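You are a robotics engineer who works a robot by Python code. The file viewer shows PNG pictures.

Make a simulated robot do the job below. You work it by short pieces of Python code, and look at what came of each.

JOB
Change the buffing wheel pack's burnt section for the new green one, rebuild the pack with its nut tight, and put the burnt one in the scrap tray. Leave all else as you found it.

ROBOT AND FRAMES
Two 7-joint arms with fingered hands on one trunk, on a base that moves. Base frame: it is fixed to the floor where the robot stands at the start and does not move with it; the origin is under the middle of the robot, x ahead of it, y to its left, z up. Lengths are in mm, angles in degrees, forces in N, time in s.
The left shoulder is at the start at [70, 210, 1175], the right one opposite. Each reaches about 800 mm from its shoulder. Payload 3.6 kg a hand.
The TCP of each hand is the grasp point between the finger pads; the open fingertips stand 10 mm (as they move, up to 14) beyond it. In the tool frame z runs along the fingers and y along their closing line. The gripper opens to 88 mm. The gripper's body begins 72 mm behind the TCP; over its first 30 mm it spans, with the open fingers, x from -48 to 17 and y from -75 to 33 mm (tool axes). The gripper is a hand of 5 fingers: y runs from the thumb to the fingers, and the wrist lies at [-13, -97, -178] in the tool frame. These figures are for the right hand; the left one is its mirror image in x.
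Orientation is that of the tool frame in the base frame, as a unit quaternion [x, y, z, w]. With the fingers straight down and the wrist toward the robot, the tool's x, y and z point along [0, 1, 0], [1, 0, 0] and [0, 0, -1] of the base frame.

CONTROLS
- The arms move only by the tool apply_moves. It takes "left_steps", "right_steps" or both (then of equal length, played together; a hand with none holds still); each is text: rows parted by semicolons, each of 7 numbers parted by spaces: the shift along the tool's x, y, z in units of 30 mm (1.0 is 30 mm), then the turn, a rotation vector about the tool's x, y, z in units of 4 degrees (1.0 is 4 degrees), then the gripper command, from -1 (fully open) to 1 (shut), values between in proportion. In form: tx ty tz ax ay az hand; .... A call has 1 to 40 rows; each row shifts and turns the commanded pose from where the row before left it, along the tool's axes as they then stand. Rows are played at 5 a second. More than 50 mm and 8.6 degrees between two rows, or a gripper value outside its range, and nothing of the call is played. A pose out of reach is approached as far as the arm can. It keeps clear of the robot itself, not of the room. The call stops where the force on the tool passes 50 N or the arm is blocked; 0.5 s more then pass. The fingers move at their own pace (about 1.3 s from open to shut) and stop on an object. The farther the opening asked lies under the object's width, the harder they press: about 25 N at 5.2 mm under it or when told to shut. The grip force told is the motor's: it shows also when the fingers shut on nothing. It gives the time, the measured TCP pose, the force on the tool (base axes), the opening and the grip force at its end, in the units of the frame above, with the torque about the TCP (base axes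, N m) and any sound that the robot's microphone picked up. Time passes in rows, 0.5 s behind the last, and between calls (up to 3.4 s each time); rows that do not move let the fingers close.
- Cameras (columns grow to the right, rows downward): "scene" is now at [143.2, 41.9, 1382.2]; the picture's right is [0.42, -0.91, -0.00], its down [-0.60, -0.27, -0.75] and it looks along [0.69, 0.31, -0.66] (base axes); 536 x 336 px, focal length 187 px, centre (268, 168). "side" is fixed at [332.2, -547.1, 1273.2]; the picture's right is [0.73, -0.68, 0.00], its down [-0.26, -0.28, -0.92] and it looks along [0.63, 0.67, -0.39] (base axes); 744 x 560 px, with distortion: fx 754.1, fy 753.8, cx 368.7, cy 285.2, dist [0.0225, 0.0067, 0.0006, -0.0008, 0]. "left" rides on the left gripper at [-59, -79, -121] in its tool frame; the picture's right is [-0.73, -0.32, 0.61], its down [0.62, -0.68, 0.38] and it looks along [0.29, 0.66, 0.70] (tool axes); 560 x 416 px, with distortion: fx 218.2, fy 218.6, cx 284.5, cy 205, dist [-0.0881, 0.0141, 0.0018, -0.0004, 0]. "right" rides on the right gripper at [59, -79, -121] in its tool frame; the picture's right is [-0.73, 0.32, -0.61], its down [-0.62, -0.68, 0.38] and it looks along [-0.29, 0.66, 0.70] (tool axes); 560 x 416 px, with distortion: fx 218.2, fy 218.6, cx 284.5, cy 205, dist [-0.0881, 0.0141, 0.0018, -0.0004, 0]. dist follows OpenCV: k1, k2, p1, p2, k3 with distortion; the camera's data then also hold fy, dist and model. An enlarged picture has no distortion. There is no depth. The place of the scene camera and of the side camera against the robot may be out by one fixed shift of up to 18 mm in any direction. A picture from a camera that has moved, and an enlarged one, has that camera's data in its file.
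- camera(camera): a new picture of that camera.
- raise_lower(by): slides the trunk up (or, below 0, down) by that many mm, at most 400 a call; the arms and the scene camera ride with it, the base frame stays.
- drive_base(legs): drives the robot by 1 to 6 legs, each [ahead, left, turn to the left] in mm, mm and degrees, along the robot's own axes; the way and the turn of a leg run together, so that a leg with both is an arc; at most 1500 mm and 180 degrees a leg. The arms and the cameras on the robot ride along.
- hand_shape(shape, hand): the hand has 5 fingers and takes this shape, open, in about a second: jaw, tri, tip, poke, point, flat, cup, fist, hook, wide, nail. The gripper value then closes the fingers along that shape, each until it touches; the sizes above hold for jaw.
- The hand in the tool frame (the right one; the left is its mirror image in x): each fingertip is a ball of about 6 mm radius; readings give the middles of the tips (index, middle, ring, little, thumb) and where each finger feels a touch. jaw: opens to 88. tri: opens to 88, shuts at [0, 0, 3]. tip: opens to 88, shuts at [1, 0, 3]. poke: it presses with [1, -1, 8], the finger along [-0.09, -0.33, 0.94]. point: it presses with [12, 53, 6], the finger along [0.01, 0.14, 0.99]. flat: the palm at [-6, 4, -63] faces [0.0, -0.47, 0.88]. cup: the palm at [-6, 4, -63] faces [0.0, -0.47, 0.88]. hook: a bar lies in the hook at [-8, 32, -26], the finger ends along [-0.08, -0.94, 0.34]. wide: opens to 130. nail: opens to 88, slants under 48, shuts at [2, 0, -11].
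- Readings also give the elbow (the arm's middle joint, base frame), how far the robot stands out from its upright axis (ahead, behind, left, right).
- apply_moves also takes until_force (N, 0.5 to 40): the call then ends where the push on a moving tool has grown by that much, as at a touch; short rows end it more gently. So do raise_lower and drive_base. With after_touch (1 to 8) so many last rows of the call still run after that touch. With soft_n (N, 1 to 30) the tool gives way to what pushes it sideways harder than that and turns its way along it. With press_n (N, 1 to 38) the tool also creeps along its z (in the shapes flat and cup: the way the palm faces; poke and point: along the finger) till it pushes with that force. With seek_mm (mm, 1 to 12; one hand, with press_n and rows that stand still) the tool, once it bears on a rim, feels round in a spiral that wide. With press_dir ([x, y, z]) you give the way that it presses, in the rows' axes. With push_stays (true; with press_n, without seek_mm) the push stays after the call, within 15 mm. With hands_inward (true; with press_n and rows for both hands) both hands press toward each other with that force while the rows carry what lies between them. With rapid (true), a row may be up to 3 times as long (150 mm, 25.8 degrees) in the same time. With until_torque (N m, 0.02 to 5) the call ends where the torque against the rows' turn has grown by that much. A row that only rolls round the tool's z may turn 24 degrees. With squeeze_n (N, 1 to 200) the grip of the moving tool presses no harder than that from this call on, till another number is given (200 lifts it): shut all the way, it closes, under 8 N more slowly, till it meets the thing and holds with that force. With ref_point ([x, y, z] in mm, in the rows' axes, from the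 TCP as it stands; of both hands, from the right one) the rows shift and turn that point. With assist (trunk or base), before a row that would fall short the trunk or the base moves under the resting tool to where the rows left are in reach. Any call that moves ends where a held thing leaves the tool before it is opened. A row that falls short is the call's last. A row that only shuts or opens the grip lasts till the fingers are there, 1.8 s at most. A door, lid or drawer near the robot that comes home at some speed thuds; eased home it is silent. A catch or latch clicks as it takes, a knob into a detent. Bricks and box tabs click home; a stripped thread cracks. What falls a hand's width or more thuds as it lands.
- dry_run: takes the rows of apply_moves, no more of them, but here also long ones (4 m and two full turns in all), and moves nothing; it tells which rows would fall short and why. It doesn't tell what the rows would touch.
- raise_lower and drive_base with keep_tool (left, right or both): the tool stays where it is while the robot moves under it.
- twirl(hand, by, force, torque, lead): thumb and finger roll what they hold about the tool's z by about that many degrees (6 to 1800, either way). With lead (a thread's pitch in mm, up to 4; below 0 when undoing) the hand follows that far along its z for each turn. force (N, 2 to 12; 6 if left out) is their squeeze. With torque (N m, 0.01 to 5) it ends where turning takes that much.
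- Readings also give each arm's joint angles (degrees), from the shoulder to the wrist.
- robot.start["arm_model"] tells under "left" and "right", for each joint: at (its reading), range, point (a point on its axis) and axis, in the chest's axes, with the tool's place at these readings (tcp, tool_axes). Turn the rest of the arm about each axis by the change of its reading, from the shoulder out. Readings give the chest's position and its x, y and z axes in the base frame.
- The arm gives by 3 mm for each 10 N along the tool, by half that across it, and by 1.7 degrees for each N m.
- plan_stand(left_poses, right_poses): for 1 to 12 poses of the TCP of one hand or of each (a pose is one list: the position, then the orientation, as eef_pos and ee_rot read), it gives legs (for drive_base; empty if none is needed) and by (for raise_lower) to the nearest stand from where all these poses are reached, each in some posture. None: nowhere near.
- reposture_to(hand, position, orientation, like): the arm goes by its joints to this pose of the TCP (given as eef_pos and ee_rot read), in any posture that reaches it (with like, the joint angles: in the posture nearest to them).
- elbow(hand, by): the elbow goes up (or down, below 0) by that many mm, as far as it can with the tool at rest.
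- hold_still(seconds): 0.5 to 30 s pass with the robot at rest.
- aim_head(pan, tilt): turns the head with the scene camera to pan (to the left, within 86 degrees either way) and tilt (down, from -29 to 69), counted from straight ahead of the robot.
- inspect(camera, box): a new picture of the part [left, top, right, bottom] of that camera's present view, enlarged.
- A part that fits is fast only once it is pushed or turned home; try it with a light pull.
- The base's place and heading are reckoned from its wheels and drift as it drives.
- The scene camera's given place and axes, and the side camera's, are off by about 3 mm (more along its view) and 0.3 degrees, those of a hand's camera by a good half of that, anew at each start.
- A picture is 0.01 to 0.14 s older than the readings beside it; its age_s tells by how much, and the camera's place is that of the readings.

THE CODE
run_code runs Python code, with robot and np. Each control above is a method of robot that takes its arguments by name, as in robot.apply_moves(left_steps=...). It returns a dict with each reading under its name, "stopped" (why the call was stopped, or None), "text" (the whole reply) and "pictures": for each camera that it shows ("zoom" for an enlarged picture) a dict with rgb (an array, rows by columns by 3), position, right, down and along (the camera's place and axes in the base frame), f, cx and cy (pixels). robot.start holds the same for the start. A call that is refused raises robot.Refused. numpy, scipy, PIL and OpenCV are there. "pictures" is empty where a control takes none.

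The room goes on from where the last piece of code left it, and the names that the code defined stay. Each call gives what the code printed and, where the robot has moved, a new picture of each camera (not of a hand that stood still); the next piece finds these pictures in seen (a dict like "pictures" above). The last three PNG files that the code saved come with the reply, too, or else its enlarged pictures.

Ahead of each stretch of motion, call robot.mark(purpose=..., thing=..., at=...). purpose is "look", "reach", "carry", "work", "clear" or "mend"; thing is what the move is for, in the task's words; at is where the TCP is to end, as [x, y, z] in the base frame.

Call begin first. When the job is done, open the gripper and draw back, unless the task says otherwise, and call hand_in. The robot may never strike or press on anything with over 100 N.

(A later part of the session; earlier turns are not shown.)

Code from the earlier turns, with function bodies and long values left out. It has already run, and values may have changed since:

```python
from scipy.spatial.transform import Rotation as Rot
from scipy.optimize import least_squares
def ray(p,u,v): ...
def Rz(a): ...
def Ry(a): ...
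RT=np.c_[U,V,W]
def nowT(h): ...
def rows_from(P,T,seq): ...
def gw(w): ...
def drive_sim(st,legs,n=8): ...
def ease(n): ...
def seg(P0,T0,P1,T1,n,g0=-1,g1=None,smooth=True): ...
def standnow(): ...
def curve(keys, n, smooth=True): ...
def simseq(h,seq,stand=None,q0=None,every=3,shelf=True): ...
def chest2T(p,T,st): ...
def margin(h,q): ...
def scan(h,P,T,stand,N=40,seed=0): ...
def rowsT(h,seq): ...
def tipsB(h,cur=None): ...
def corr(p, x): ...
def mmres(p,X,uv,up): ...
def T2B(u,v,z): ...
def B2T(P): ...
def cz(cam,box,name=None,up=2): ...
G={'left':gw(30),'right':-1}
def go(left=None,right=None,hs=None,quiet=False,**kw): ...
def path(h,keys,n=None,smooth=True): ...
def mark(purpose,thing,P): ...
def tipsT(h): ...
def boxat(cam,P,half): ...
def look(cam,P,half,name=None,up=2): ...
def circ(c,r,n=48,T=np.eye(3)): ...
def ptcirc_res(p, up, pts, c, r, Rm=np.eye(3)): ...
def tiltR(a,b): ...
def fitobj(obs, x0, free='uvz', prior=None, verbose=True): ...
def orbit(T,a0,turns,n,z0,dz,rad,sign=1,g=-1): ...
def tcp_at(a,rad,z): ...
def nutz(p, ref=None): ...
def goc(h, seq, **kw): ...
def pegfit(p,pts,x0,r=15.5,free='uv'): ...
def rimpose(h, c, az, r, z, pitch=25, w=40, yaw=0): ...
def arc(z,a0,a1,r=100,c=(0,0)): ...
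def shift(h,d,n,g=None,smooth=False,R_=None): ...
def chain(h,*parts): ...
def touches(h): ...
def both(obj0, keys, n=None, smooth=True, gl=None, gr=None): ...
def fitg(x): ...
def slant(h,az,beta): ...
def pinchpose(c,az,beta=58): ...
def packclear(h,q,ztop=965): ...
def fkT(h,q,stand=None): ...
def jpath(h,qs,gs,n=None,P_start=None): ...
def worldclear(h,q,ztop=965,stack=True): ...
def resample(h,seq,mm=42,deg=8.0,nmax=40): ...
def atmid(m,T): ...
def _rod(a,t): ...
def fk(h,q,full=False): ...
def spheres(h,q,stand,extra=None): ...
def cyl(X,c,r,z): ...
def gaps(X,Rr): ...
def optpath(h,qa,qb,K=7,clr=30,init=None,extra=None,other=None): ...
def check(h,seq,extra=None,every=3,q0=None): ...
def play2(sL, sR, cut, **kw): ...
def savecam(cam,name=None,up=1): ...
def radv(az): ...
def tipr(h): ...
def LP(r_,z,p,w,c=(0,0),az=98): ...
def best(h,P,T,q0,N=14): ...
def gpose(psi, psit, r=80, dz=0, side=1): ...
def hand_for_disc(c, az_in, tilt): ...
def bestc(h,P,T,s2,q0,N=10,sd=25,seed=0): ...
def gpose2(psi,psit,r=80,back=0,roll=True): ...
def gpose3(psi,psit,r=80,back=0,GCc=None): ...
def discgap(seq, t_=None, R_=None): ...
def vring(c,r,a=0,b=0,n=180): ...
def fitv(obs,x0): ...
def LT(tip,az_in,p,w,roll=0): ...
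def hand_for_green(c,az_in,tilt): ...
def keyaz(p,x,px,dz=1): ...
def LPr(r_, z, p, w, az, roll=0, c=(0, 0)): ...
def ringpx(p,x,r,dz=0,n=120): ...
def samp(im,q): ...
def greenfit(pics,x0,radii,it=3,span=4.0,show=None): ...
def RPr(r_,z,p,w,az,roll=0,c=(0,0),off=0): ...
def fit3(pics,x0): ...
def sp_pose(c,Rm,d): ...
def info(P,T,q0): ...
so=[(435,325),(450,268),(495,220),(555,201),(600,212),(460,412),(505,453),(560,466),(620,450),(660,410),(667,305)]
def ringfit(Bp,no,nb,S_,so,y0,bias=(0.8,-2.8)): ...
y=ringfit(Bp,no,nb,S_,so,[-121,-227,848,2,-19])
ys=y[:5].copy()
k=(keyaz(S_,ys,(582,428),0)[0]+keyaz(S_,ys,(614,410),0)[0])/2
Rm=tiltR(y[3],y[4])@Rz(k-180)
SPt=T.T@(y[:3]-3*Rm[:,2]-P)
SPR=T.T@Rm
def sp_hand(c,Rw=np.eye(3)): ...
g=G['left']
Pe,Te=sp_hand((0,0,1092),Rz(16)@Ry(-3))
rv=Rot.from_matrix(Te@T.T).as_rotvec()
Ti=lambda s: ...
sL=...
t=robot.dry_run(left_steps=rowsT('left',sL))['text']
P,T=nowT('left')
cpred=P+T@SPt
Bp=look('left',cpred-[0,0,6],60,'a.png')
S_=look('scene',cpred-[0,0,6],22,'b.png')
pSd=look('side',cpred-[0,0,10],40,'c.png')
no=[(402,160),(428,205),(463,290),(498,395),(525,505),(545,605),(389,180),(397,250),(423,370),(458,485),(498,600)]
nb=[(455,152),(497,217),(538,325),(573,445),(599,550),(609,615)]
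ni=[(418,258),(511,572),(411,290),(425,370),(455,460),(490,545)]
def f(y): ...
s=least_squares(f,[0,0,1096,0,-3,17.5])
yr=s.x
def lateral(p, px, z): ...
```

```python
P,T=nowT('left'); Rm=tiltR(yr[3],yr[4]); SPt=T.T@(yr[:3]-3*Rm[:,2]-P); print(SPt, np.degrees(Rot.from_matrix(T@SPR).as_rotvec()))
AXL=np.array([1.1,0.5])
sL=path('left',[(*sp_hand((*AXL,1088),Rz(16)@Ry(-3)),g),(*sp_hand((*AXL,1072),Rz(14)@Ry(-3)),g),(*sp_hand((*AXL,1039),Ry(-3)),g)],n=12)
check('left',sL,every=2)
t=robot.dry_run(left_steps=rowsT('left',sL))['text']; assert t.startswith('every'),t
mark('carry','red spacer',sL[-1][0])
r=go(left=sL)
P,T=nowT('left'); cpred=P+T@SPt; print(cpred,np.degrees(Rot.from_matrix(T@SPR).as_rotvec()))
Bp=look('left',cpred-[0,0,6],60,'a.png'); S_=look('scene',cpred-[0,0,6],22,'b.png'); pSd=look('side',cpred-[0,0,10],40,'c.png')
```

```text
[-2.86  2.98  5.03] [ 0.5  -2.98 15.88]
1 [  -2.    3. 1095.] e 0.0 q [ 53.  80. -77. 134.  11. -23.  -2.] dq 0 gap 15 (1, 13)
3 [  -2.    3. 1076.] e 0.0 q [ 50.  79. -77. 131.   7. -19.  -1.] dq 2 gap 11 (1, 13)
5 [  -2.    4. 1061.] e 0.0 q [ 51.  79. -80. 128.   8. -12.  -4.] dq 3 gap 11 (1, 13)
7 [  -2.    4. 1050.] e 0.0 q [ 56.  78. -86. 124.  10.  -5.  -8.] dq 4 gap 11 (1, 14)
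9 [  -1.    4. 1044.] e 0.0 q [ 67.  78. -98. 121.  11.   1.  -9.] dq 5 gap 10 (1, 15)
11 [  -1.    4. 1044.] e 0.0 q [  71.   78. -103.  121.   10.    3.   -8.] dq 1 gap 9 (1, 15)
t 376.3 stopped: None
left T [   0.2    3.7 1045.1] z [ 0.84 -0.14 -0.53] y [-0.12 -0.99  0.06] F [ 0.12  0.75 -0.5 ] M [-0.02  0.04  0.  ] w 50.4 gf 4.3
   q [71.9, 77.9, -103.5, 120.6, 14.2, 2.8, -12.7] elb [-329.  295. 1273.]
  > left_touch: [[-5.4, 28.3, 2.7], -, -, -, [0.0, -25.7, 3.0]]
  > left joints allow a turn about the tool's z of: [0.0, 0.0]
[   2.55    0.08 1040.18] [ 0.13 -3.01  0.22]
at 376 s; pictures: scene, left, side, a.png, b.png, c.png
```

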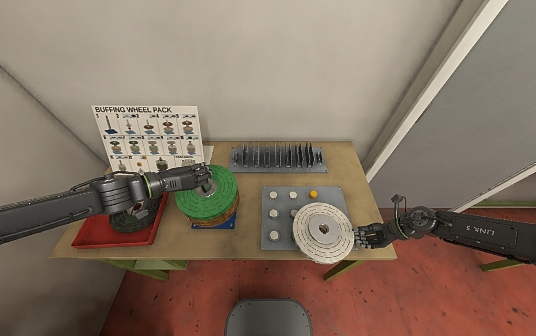

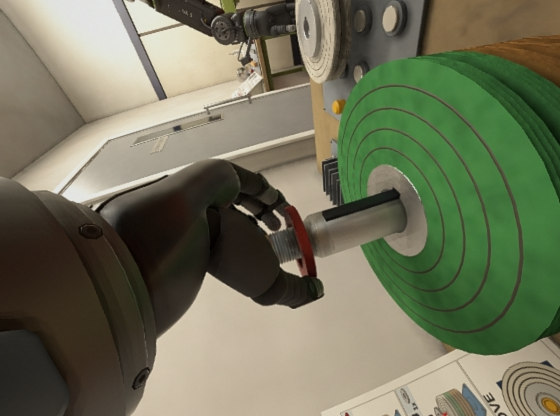

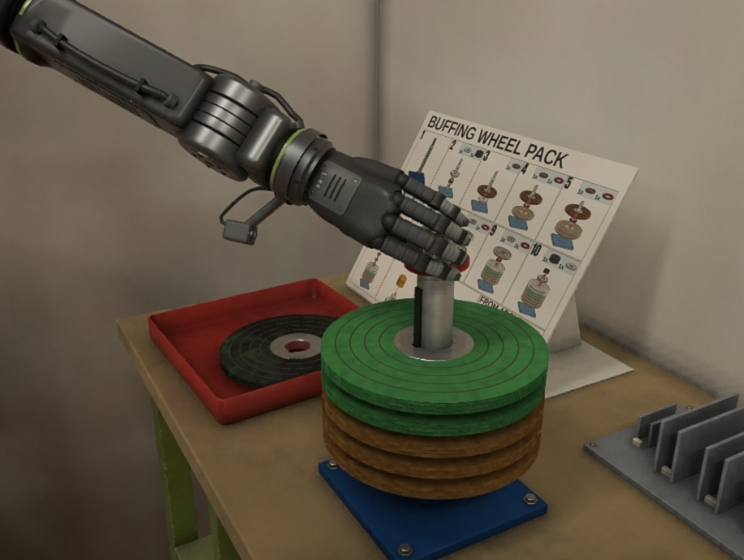

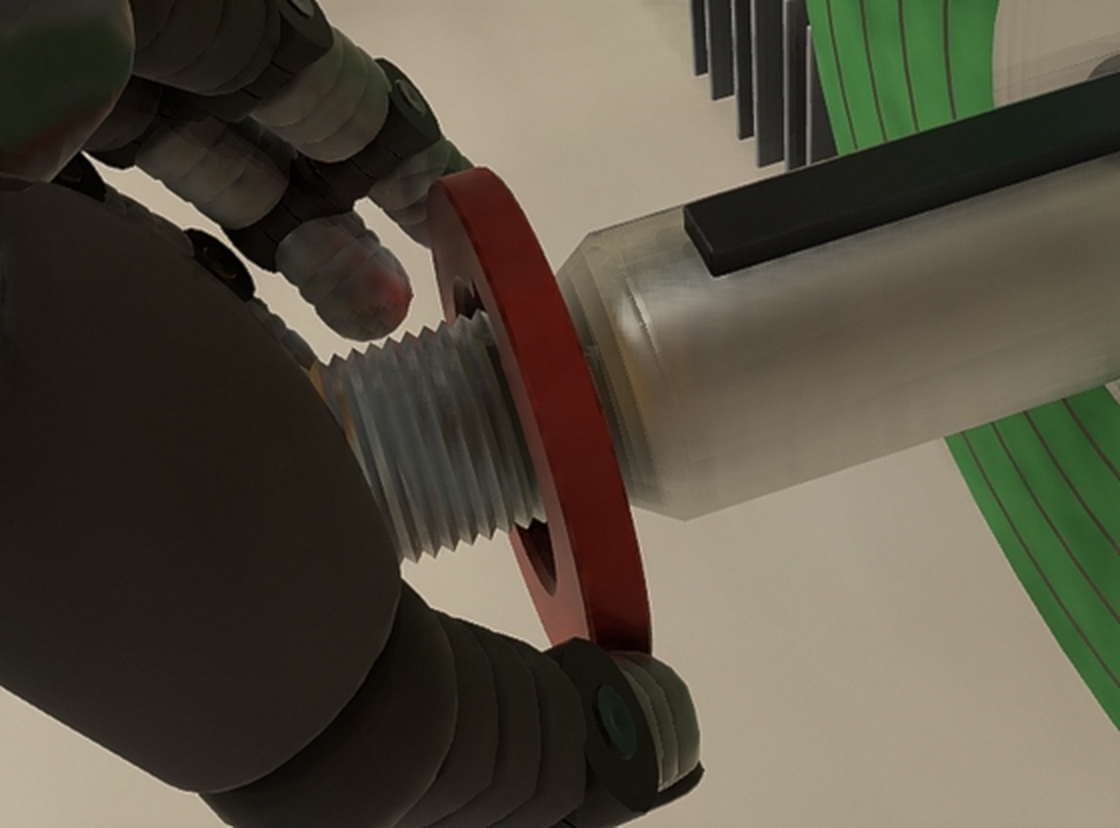

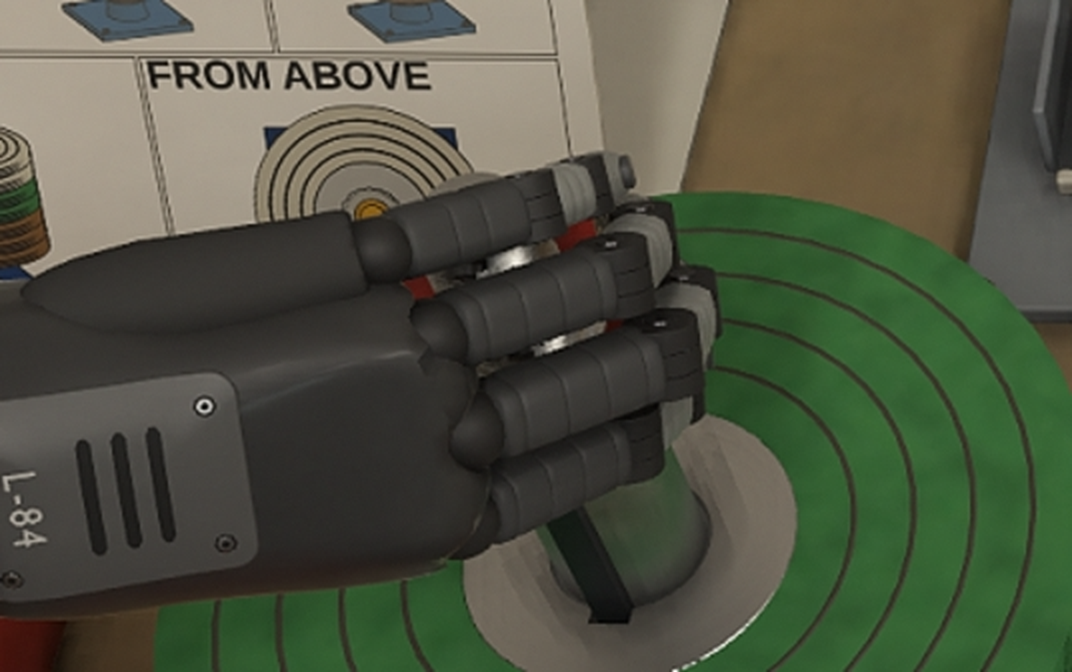

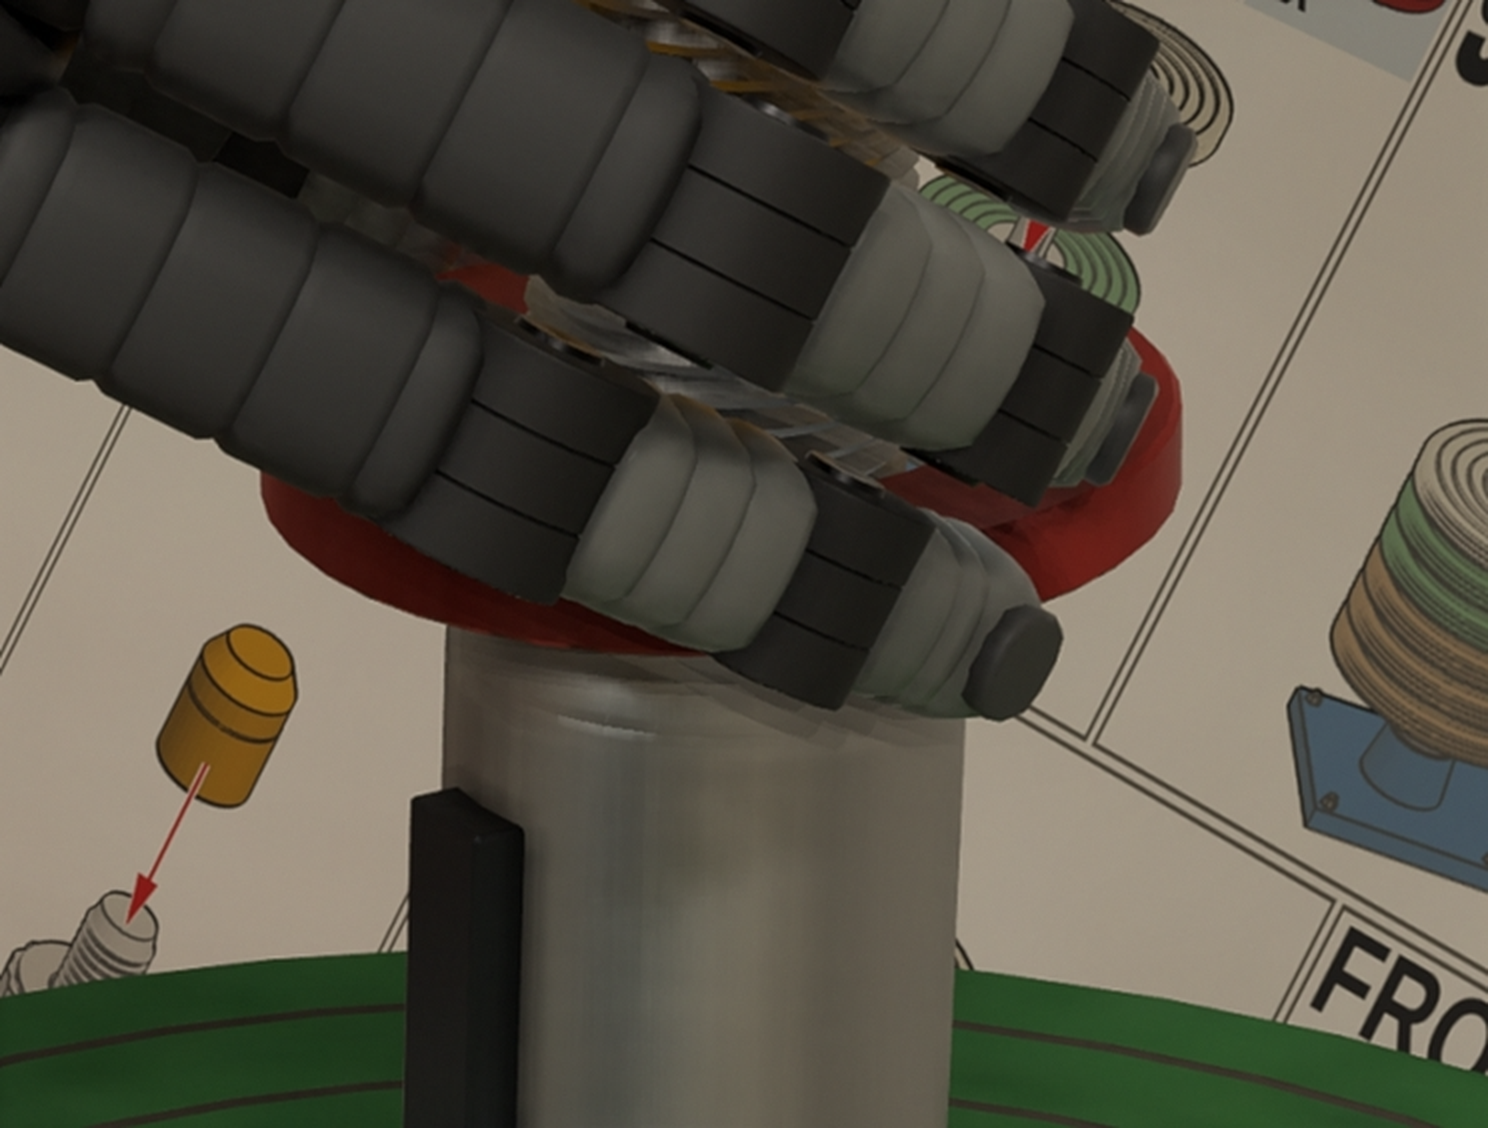

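```python
for nm,px in (('cyl',(640,376)),('thread',(508.5,419)),('bore',(506.5,436.5))): print(nm,lateral(Bp,px,0))
for nm,px in (('cyl',(704,720)),('ring',(722,460))): print(nm,lateral(pSd,px,0))
Bk=look('left',(-16,0,1032),24,'a.png')
```

```text
cyl (-1.31, array([-0.62, -0.78,  0.  ]))
thread (-1.39, array([-0.62, -0.78,  0.  ]))
bore (-3.05, array([-0.61, -0.79,  0.  ]))
cyl (-0.59, array([ 0.82, -0.57,  0.  ]))
ring (-0.04, array([ 0.82, -0.57,  0.  ]))
at 376 s; pictures: a.png
```

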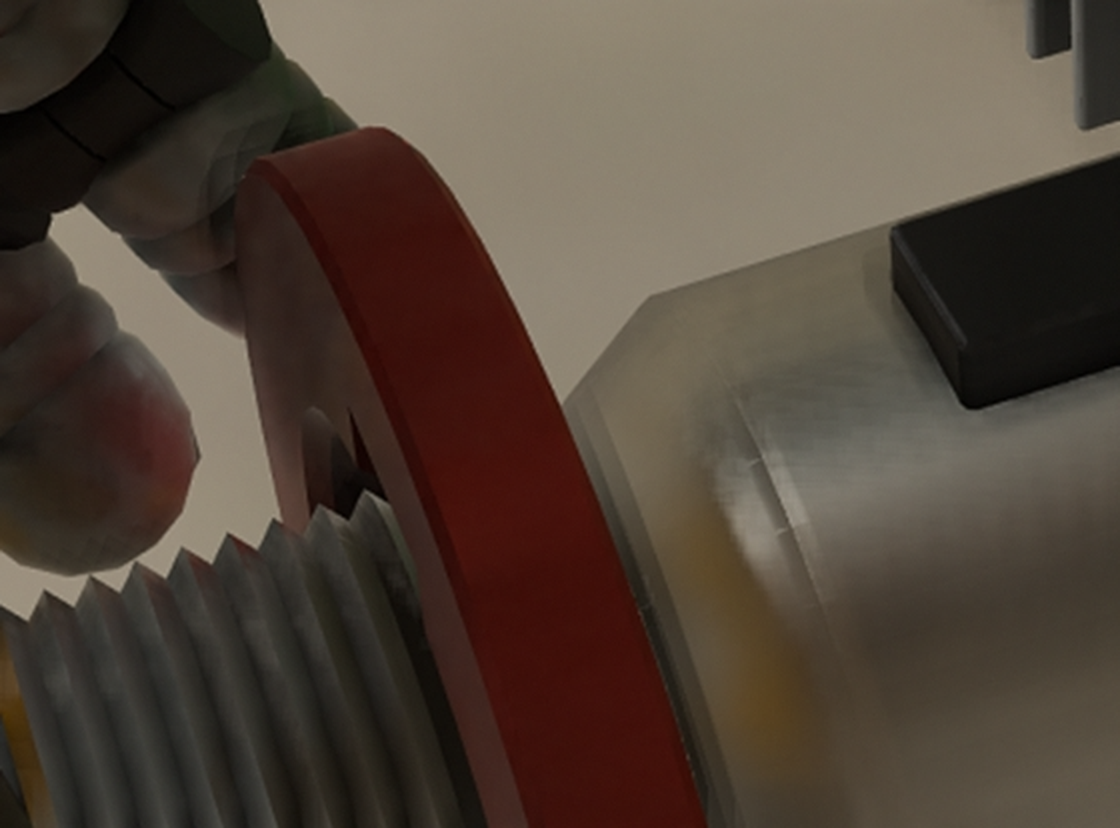

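```python
def corner_az(p,px,c,rad):
    o,d=ray(p,px[0]/2,px[1]/2); o=B2T(o)[:2]-np.array(c); d=(RT.T@d)[:2]; d/=np.linalg.norm(d)
    b=o@d; t=-b-np.sqrt(b*b-o@o+rad**2); X=o+t*d; return round(float(np.degrees(np.arctan2(X[1],X[0]))%360),1)
ax=np.array([0.62,0.78])*1.35+np.array([0.78,-0.62])*0.5
print('key',corner_az(Bk,(893,228),ax,np.hypot(19.7,3.8)),corner_az(Bk,(962,345),ax,np.hypot(19.7,3.8)))
print('keyway corner',corner_az(Bk,(349,408),ax+[1.41,1.06],np.hypot(20.4,4.4)),'half width',np.degrees(np.arctan2(4.4,20.4)))
```

```text
key 188.0 168.6
keyway corner 191.3 half width 12.171458208587474
at 376 s; pictures: none, as the robot has not moved
```

```python
P,T=nowT('left'); dz=970.2-cpred[2]
sL=chain('left',((-1.4,-1.06,-3),2),((0,0,-22),6),((0,0,dz+25),10))
check('left',sL,every=4)
mark('carry','red spacer',sL[-1][0])
r=go(left=sL,until_force=3.5)
P,T=nowT('left'); cpred=P+T@SPt; print(cpred); print(tipsT('left')[[0,1,4]])
Bp=look('left',cpred+[0,0,4],60,'a.png'); pSd=look('side',cpred+[0,0,15],60,'c.png')
```

```text
3 [  -1.    3. 1035.] e 0.0 q [ 65.  77. -98. 120.  15.   2. -14.] dq 2 gap 7 (1, 17)
7 [  -1.    3. 1020.] e 0.0 q [ 58.  76. -92. 118.  15.   3. -17.] dq 1 gap 4 (1, 17)
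11 [  -1.    3. 1002.] e 0.0 q [ 50.  74. -86. 116.  15.   4. -20.] dq 1 gap 4 (1, 17)
15 [ -1.   3. 984.] e 0.0 q [ 44.  72. -81. 113.  16.   5. -22.] dq 1 gap 4 (1, 17)
17 [ -1.   3. 975.] e 0.0 q [ 41.  71. -80. 112.  16.   5. -23.] dq 1 gap -2 (0, 12)
t 378.6 stopped: stopped in row 9 (left hand): the force on the tool changed by as much as was asked; the commanded pose now lies on the row's line, as far along as the tool got
left T [  -1.8    1.8 1025.4] z [ 0.84 -0.14 -0.53] y [-0.12 -0.99  0.06] F [-0.12  0.07 -0.4 ] M [-0.04  0.02  0.02] w 50.1 gf 3.9
   q [60.0, 77.0, -93.5, 119.1, 15.0, 3.0, -16.4] elb [-331.  297. 1258.]
  > left_touch: [[-5.2, 28.8, 2.7], -, -, -, [-0.3, -26.5, 2.7]]
  > left joints allow a turn about the tool's z of: [0.0, 0.0]
  > stopped in row 9 (left hand): the force on the tool changed by as much as was asked; the commanded pose now lies on the row's line, as far along as the tool got
[   0.53   -1.75 1020.48]
[[  -5.93  -30.82 1020.75]
 [   2.24  -28.61 1033.5 ]
 [   5.63   32.22 1022.39]]
at 379 s; pictures: scene, left, side, a.png, c.png
```

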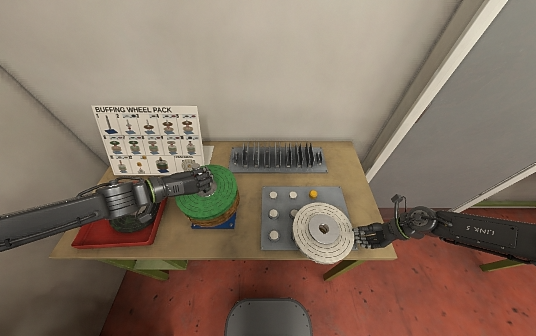

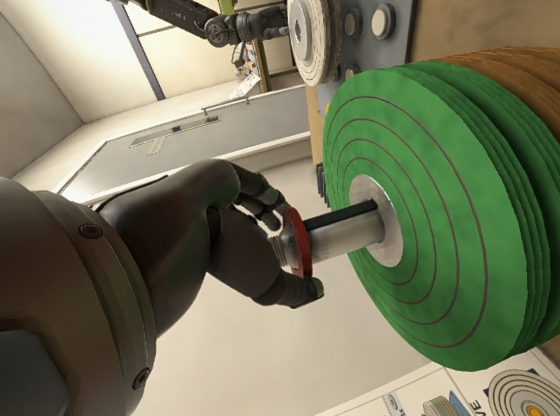

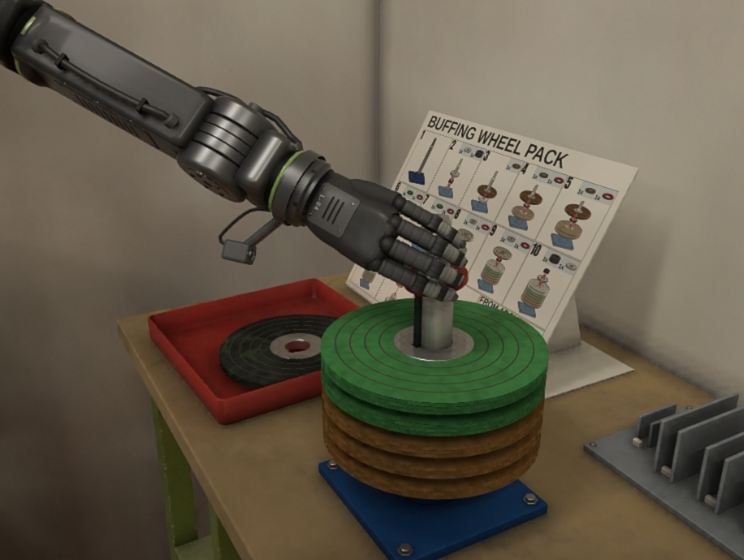

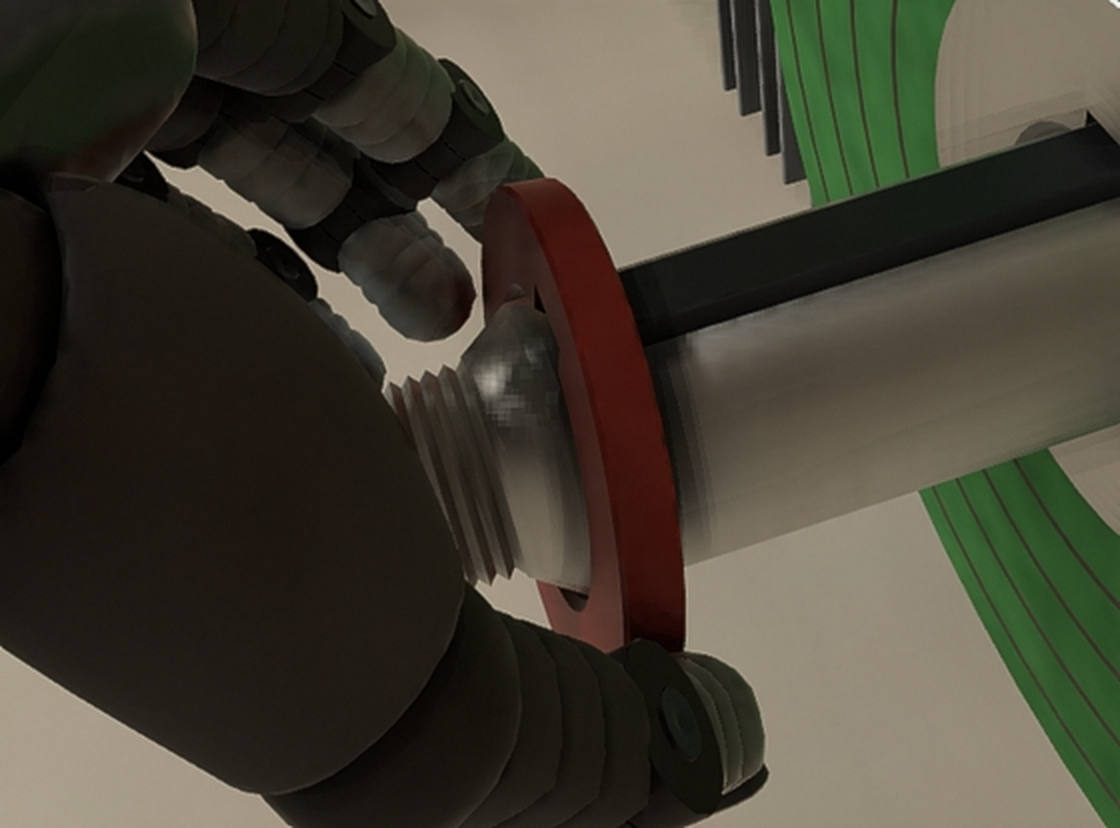

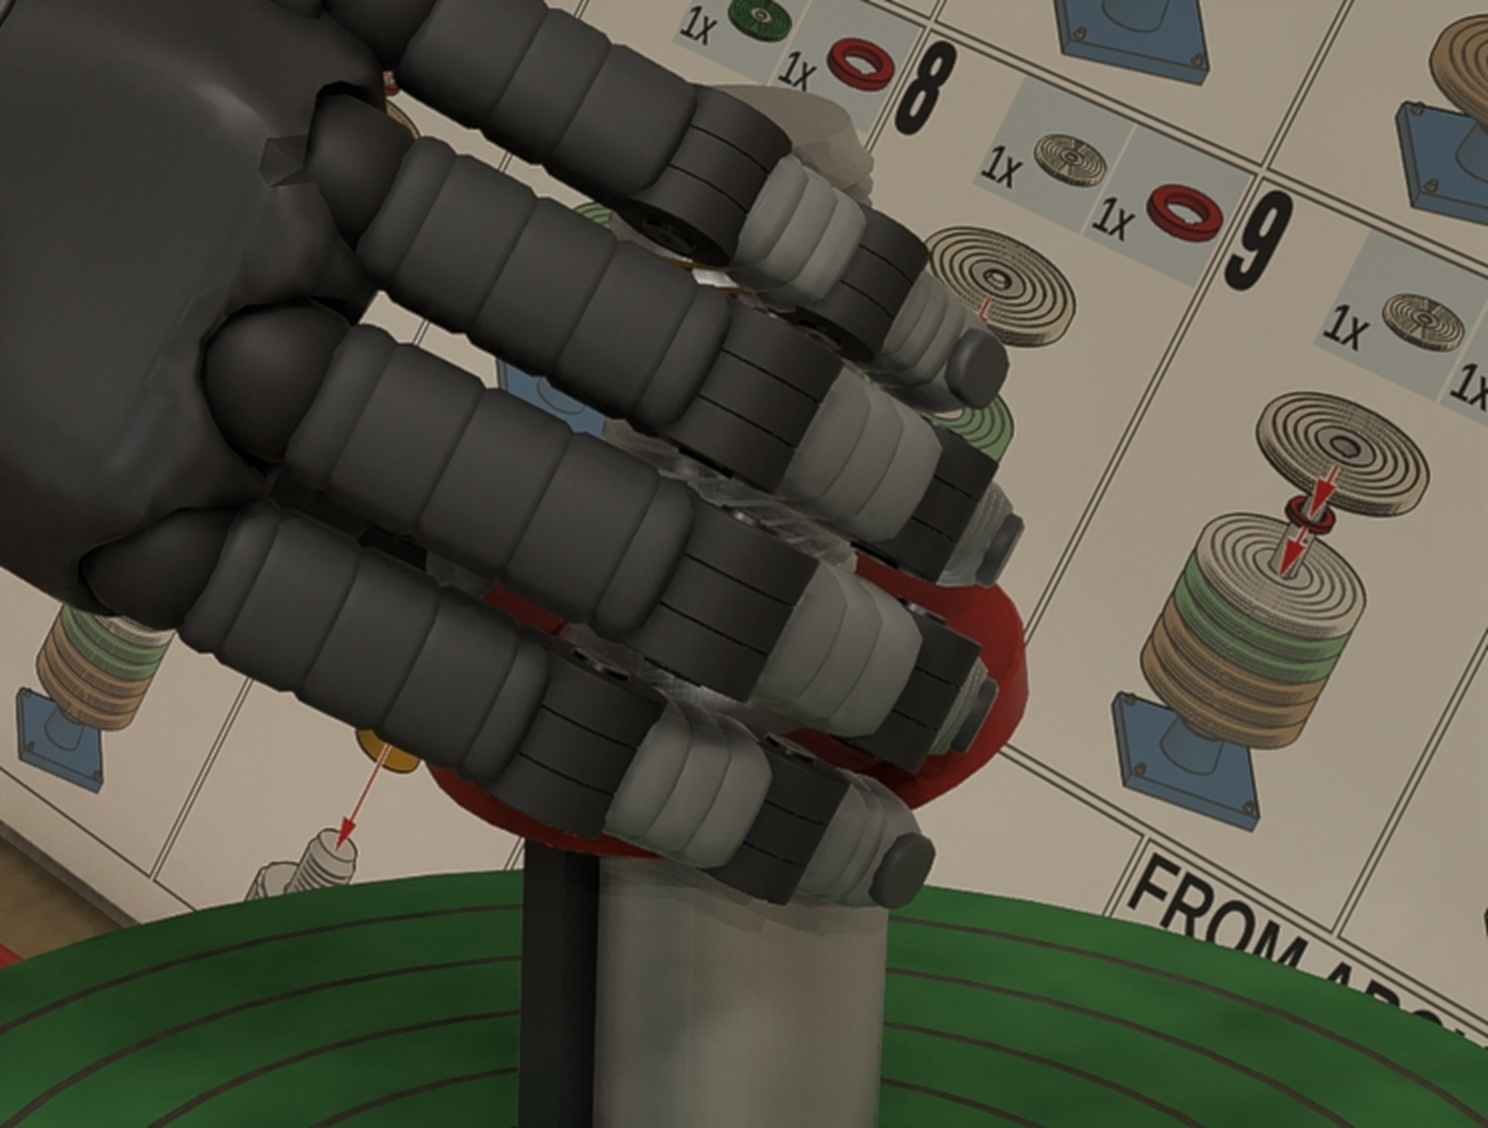

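```python
no=[(515,192),(540,245),(570,330),(598,430),(616,530),(623,630),(490,205),(482,250),(484,310),(540,595),(555,635)]
nb=[(562,185),(600,240),(640,340),(668,450),(683,550),(686,630)]
ni=[(512,286),(580,612),(563,596),(590,585),(586,500)]
def f(y):
    Rm=tiltR(y[3],y[4]); n=Rm[:,2]; c=y[:3]
    return ptcirc_res(Bp,2,no,c,27.9,Rm)+ptcirc_res(Bp,2,nb,c-5.6*n,27.9,Rm)+ptcirc_res(Bp,2,ni,c,17.3,Rm)
s=least_squares(f,[0,0,1025,5,-8]); print(np.round(s.x,1),np.sqrt(np.mean(s.fun**2))); yr=s.x
Rm=tiltR(yr[3],yr[4]); print('underside at key',yr[:3]-6*Rm[:,2]+Rm@[-19,0,0])
tp=tipsT('left'); print([np.round(Rm.T@(t_-yr[:3]+3*Rm[:,2]),1) for t_ in tp[[0,4]]])
Bk=look('left',(-10,0,1020),28,'a.png')
```

```text
[   1.4    1.8 1027.3    0.6   -9.2] 0.18361112954822773
underside at key [ -16.43    1.88 1018.3 ]
[array([ -8.2, -32.7,  -1.9]), array([ 3.4, 30.4, -2.8])]
at 379 s; pictures: a.png
```

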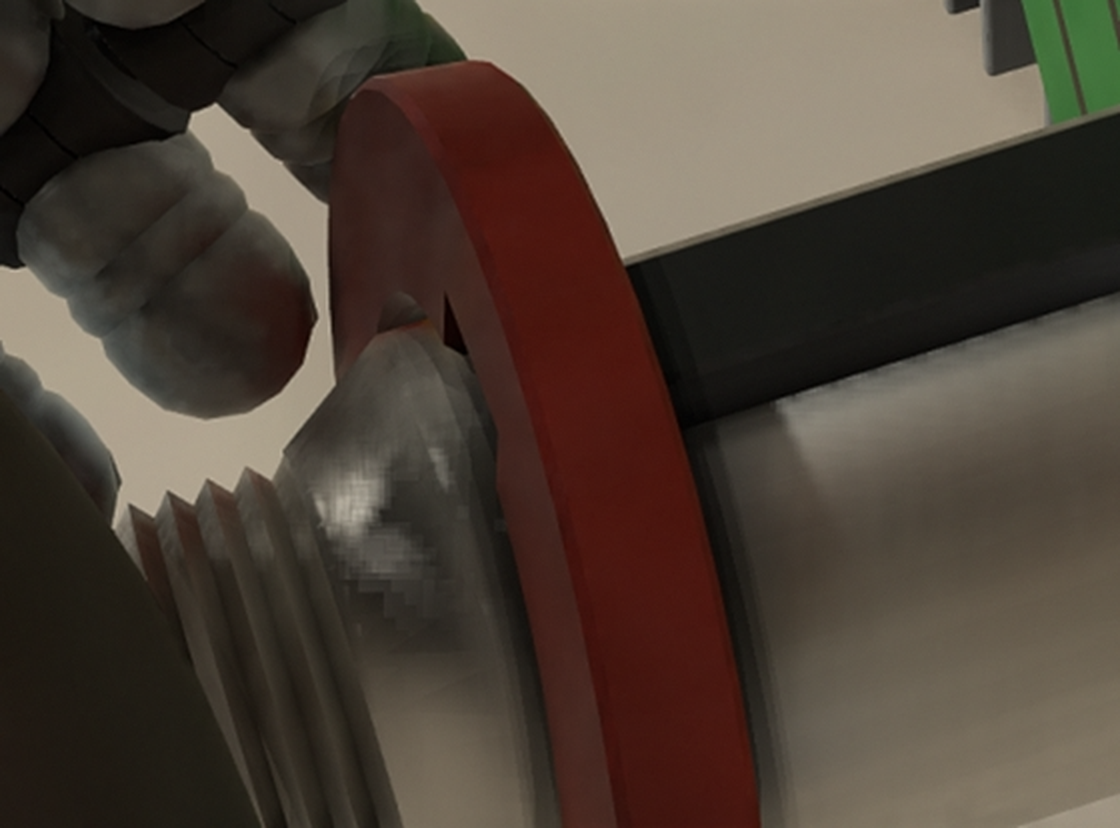

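```python
mark('mend','red spacer',nowT('left')[0]+[2,1.2,-8])
r=go(left=chain('left',((2,1.2,0.3),2),((0,0,-8),5)),until_force=5)
tp=tipsT('left'); print(tp[[0,1,4]])
Bp=look('left',(0,0,1017),60,'a.png')
```

```text
t 380.4 stopped: None
left T [  -1.6    3.3 1018.6] z [ 0.84 -0.14 -0.53] y [-0.12 -0.99  0.06] F [-2.28 -1.18  1.6 ] M [-0.01  0.04 -0.04] w 49.6 gf 3.3
   q [57.5, 76.2, -91.7, 117.7, 15.2, 3.7, -17.3] elb [-330.  292. 1253.]
  > left_touch: [[-4.8, 29.8, 2.3], -, -, -, [-0.5, -24.8, 2.8]]
  > left joints allow a turn about the tool's z of: [0.0, 0.0]
[[  -6.02  -30.75 1015.25]
 [   2.39  -27.13 1026.7 ]
 [   5.15   32.67 1015.61]]
at 380 s; pictures: scene, left, side, a.png
```

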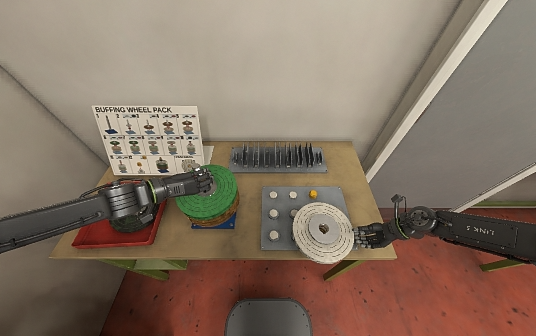

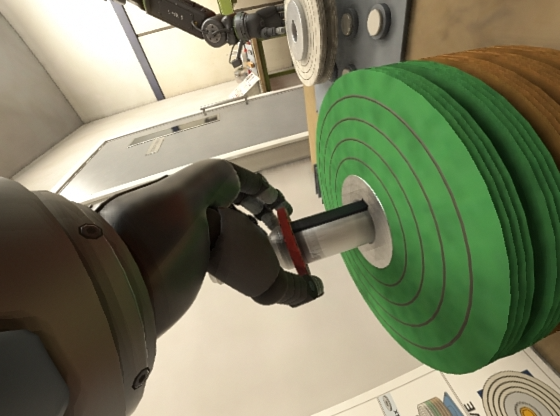

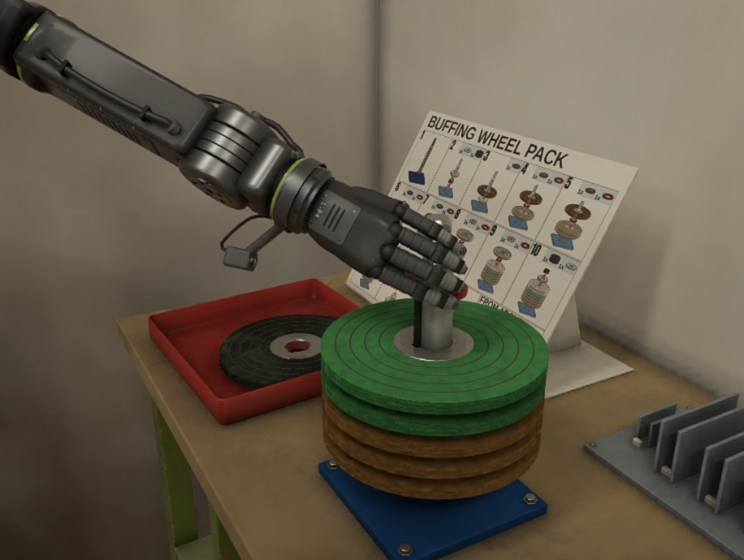

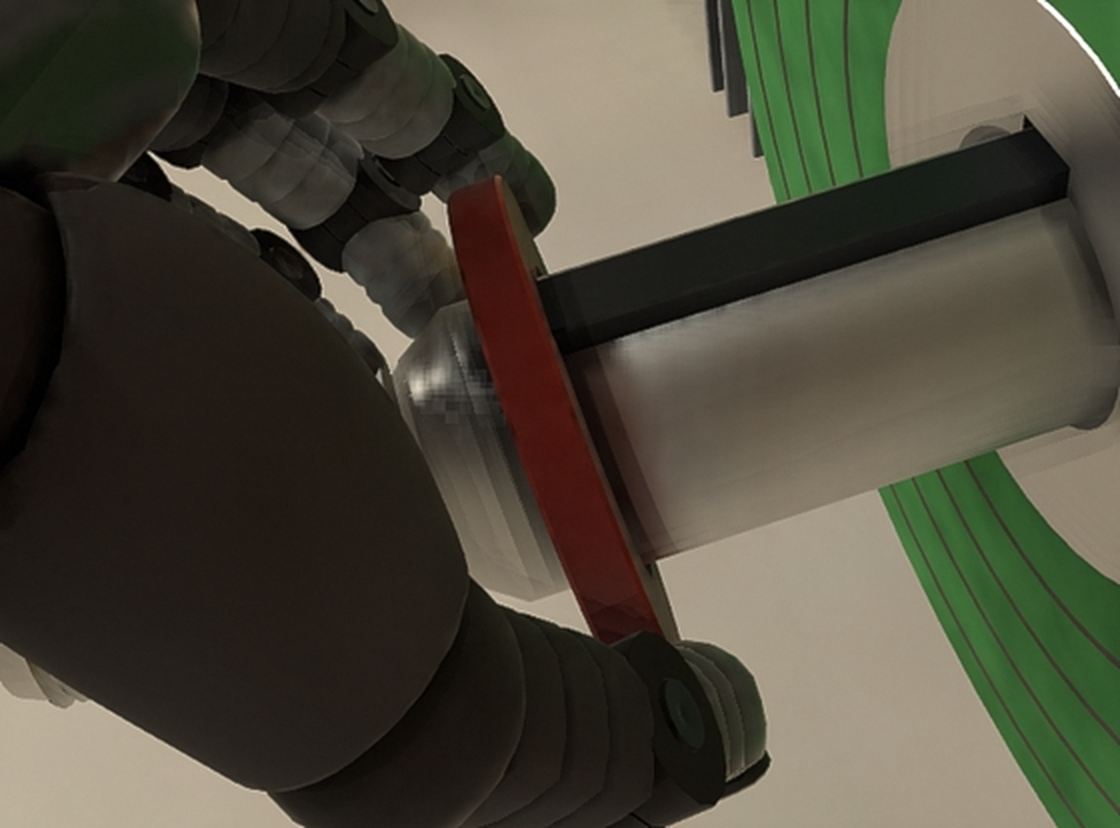

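```python
Bk=look('left',(-18,0,1018),16,'a.png'); pSd=look('side',(0,0,1018),36,'b.png')
nt=[(448,205),(462,275),(495,380),(535,495),(575,590),(596,636)]
nb=[(498,178),(520,255),(555,360),(600,480),(640,585),(655,630),(515,195),(535,250),(665,590),(678,635)]
def f(y):
    Rm=tiltR(y[3],y[4]); n=Rm[:,2]; c=y[:3]
    return ptcirc_res(Bp,2,nt,c,27.9,Rm)+ptcirc_res(Bp,2,nb,c-5.8*n,27.9,Rm)+[(y[0]-1.2)*0.5,(y[1]-0.8)*0.5]
s=least_squares(f,[1,1,1022,3,8]); print(np.round(s.x,1),np.sqrt(np.mean(s.fun**2))); yr=s.x
Rm=tiltR(yr[3],yr[4]); print('underside at key',yr[:3]-6*Rm[:,2]+Rm@[-19,0,0])
tp=tipsT('left'); print([np.round(Rm.T@(t_-yr[:3]+3*Rm[:,2]),1) for t_ in tp[[0,1,4]]])
```

```text
[  -0.1    1.1 1019.1   -3.2    0.1] 1.0738379139775474
underside at key [ -19.11    0.79 1013.17]
[array([ -5.9, -31.6,  -2.7]), array([  2.5, -28.6,   9. ]), array([ 5.3, 31.7,  1.3])]
at 380 s; pictures: a.png, b.png
```

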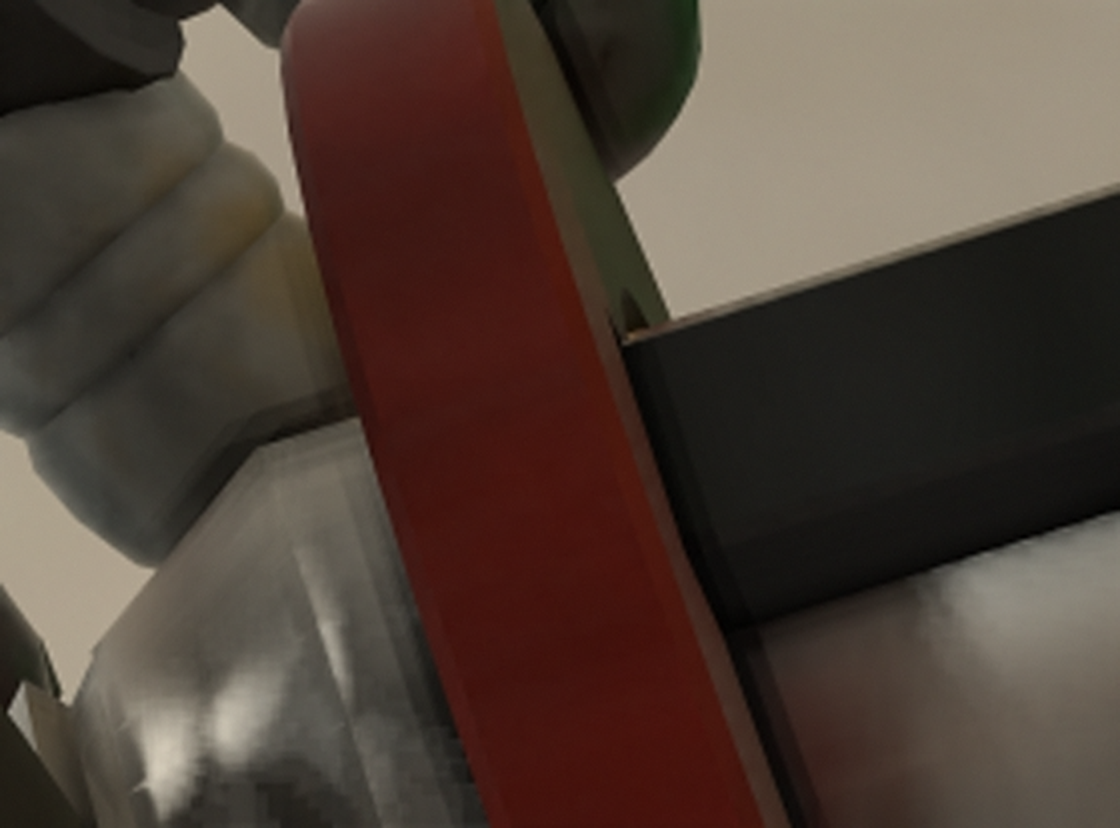

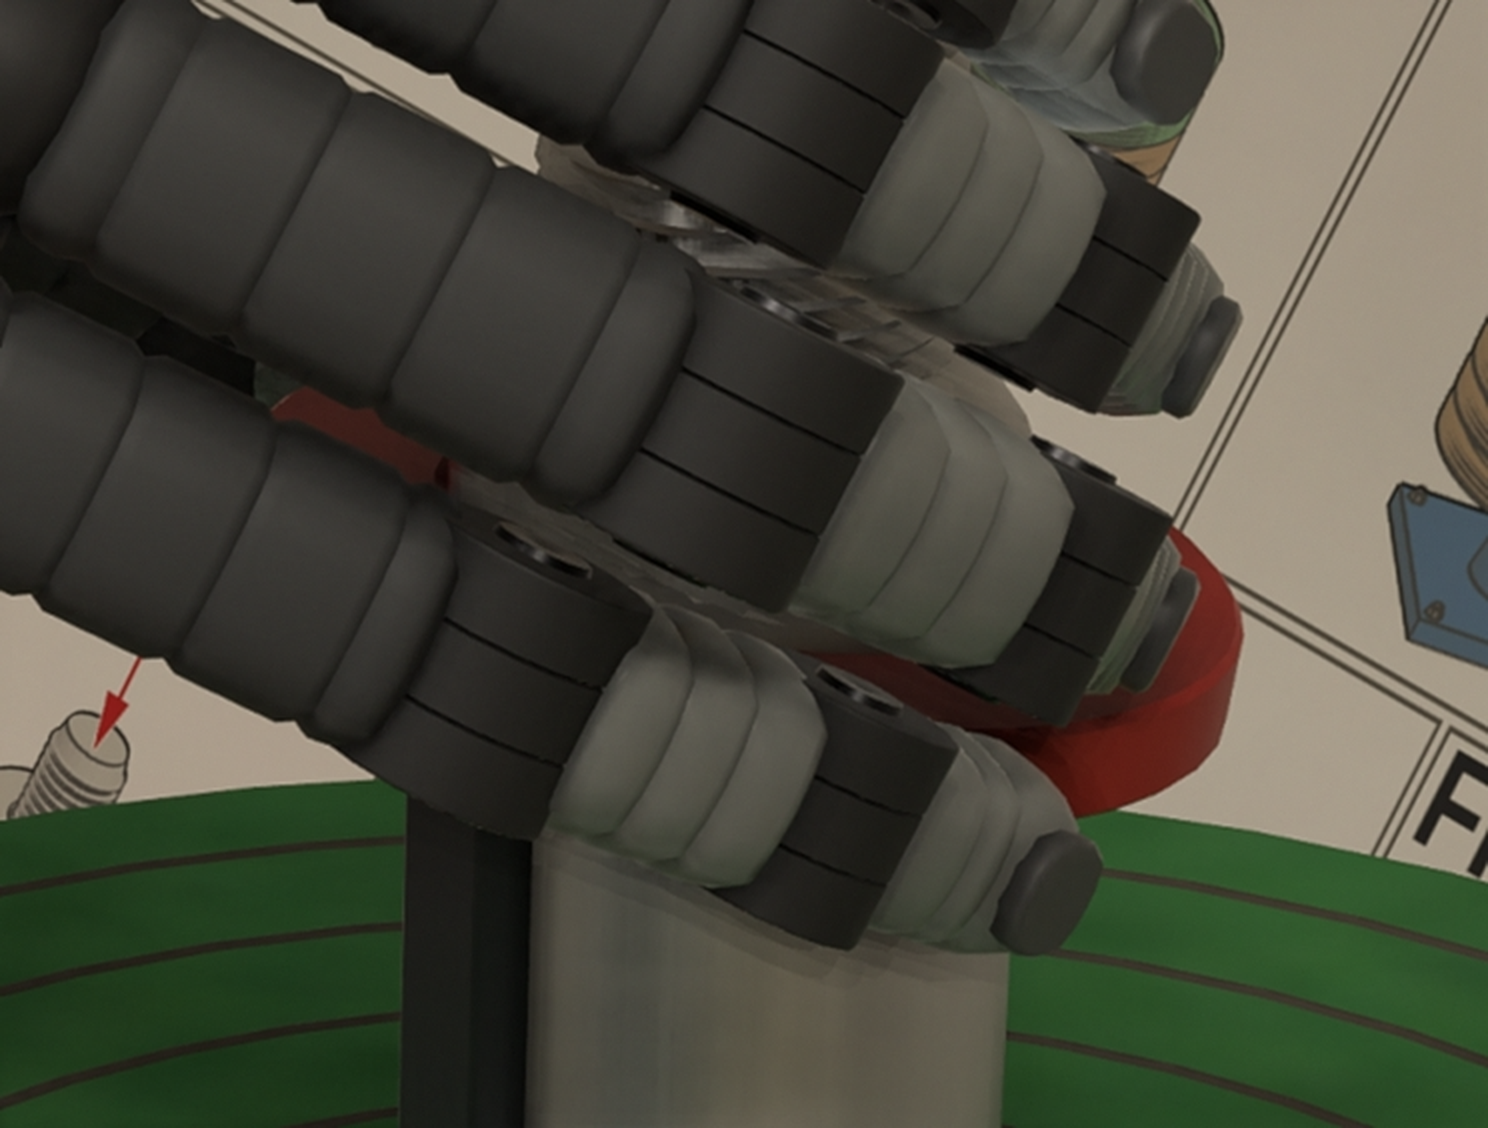

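```python
def corner_z(p,px,c,rad):
    o,d=ray(p,px[0]/2,px[1]/2); o=B2T(o); d=RT.T@d; o2=o[:2]-np.array(c); s=np.linalg.norm(d[:2]); d2=d[:2]/s
    b=o2@d2; t=-b-np.sqrt(b*b-o2@o2+rad**2); X=o+d*t/s; return np.round(X,1)
print(corner_z(Bk,(622,345),ax,np.hypot(19.7,3.8)),corner_z(Bk,(695,555),ax,np.hypot(19.7,3.8)))
print('cone foot',corner_z(Bk,(262,450),ax,16.2) ,corner_z(Bk,(300,550),ax,16))
nt=[(448,205),(462,275),(495,380),(535,495),(575,590),(596,636)]
nbn=[(498,178),(520,255),(555,360),(600,480),(640,585)]; nbf=[(515,195),(535,250),(665,590),(678,635)]
for x0 in ([1,1,1023,6,8],[1,1,1023,3,10],[1,1,1023,8,3],[1,1,1023,-5,10]):
    s=least_squares(f,x0); print(np.round(s.x,1),np.sqrt(np.mean(s.fun**2)))
```

```text
[ -18.7   -1.5 1016.4] [ -18.2    5.7 1016.6]
cone foot [ -12.6   -7.6 1025.8] [ -14.6   -1.9 1025.7]
[  -0.1    1.1 1019.1   -3.2    0.1] 1.0738379131976994
[  -0.1    1.1 1019.1   -3.2    0.1] 1.073837912870715
[   1.1    1.4 1020.7   -1.2    2.4] 0.5800390786704889
[   0.4    1.6 1020.8    0.4    4.5] 0.6767620843283833
at 380 s; pictures: none, as the robot has not moved
```

```python
P,T=nowT('left'); dz=975.5-P[2]
sL=chain('left',((-1.1,-0.4,0.5),1),((0,0,dz-0.5),12))
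mark('carry','red spacer',sL[-1][0])
r=go(left=sL,until_force=7)
tp=tipsT('left'); print(tp[[0,1,4]])
Bp=look('left',(0,0,tp[0,2]+4),60,'a.png'); pSd=look('side',(0,0,995),60,'c.png')
```

```text
t 384.0 stopped: None
left T [ -0.8   3.9 974.7] z [ 0.84 -0.13 -0.53] y [-0.12 -0.99  0.05] F [-0.9  -0.12  0.7 ] M [-0.    0.02  0.  ] w 49.6 gf 3.5
   q [41.3, 72.0, -79.5, 111.9, 16.3, 5.8, -24.2] elb [-329.  287. 1221.]
  > left_touch: [[-5.5, 30.5, 3.4], -, -, -, [-0.1, -25.1, 2.3]]
  > left joints allow a turn about the tool's z of: [0.0, -110.0]
[[ -5.04 -30.13 971.31]
 [  3.34 -26.5  982.78]
 [  5.95  33.32 971.75]]
at 384 s; pictures: scene, left, side, a.png, c.png
```

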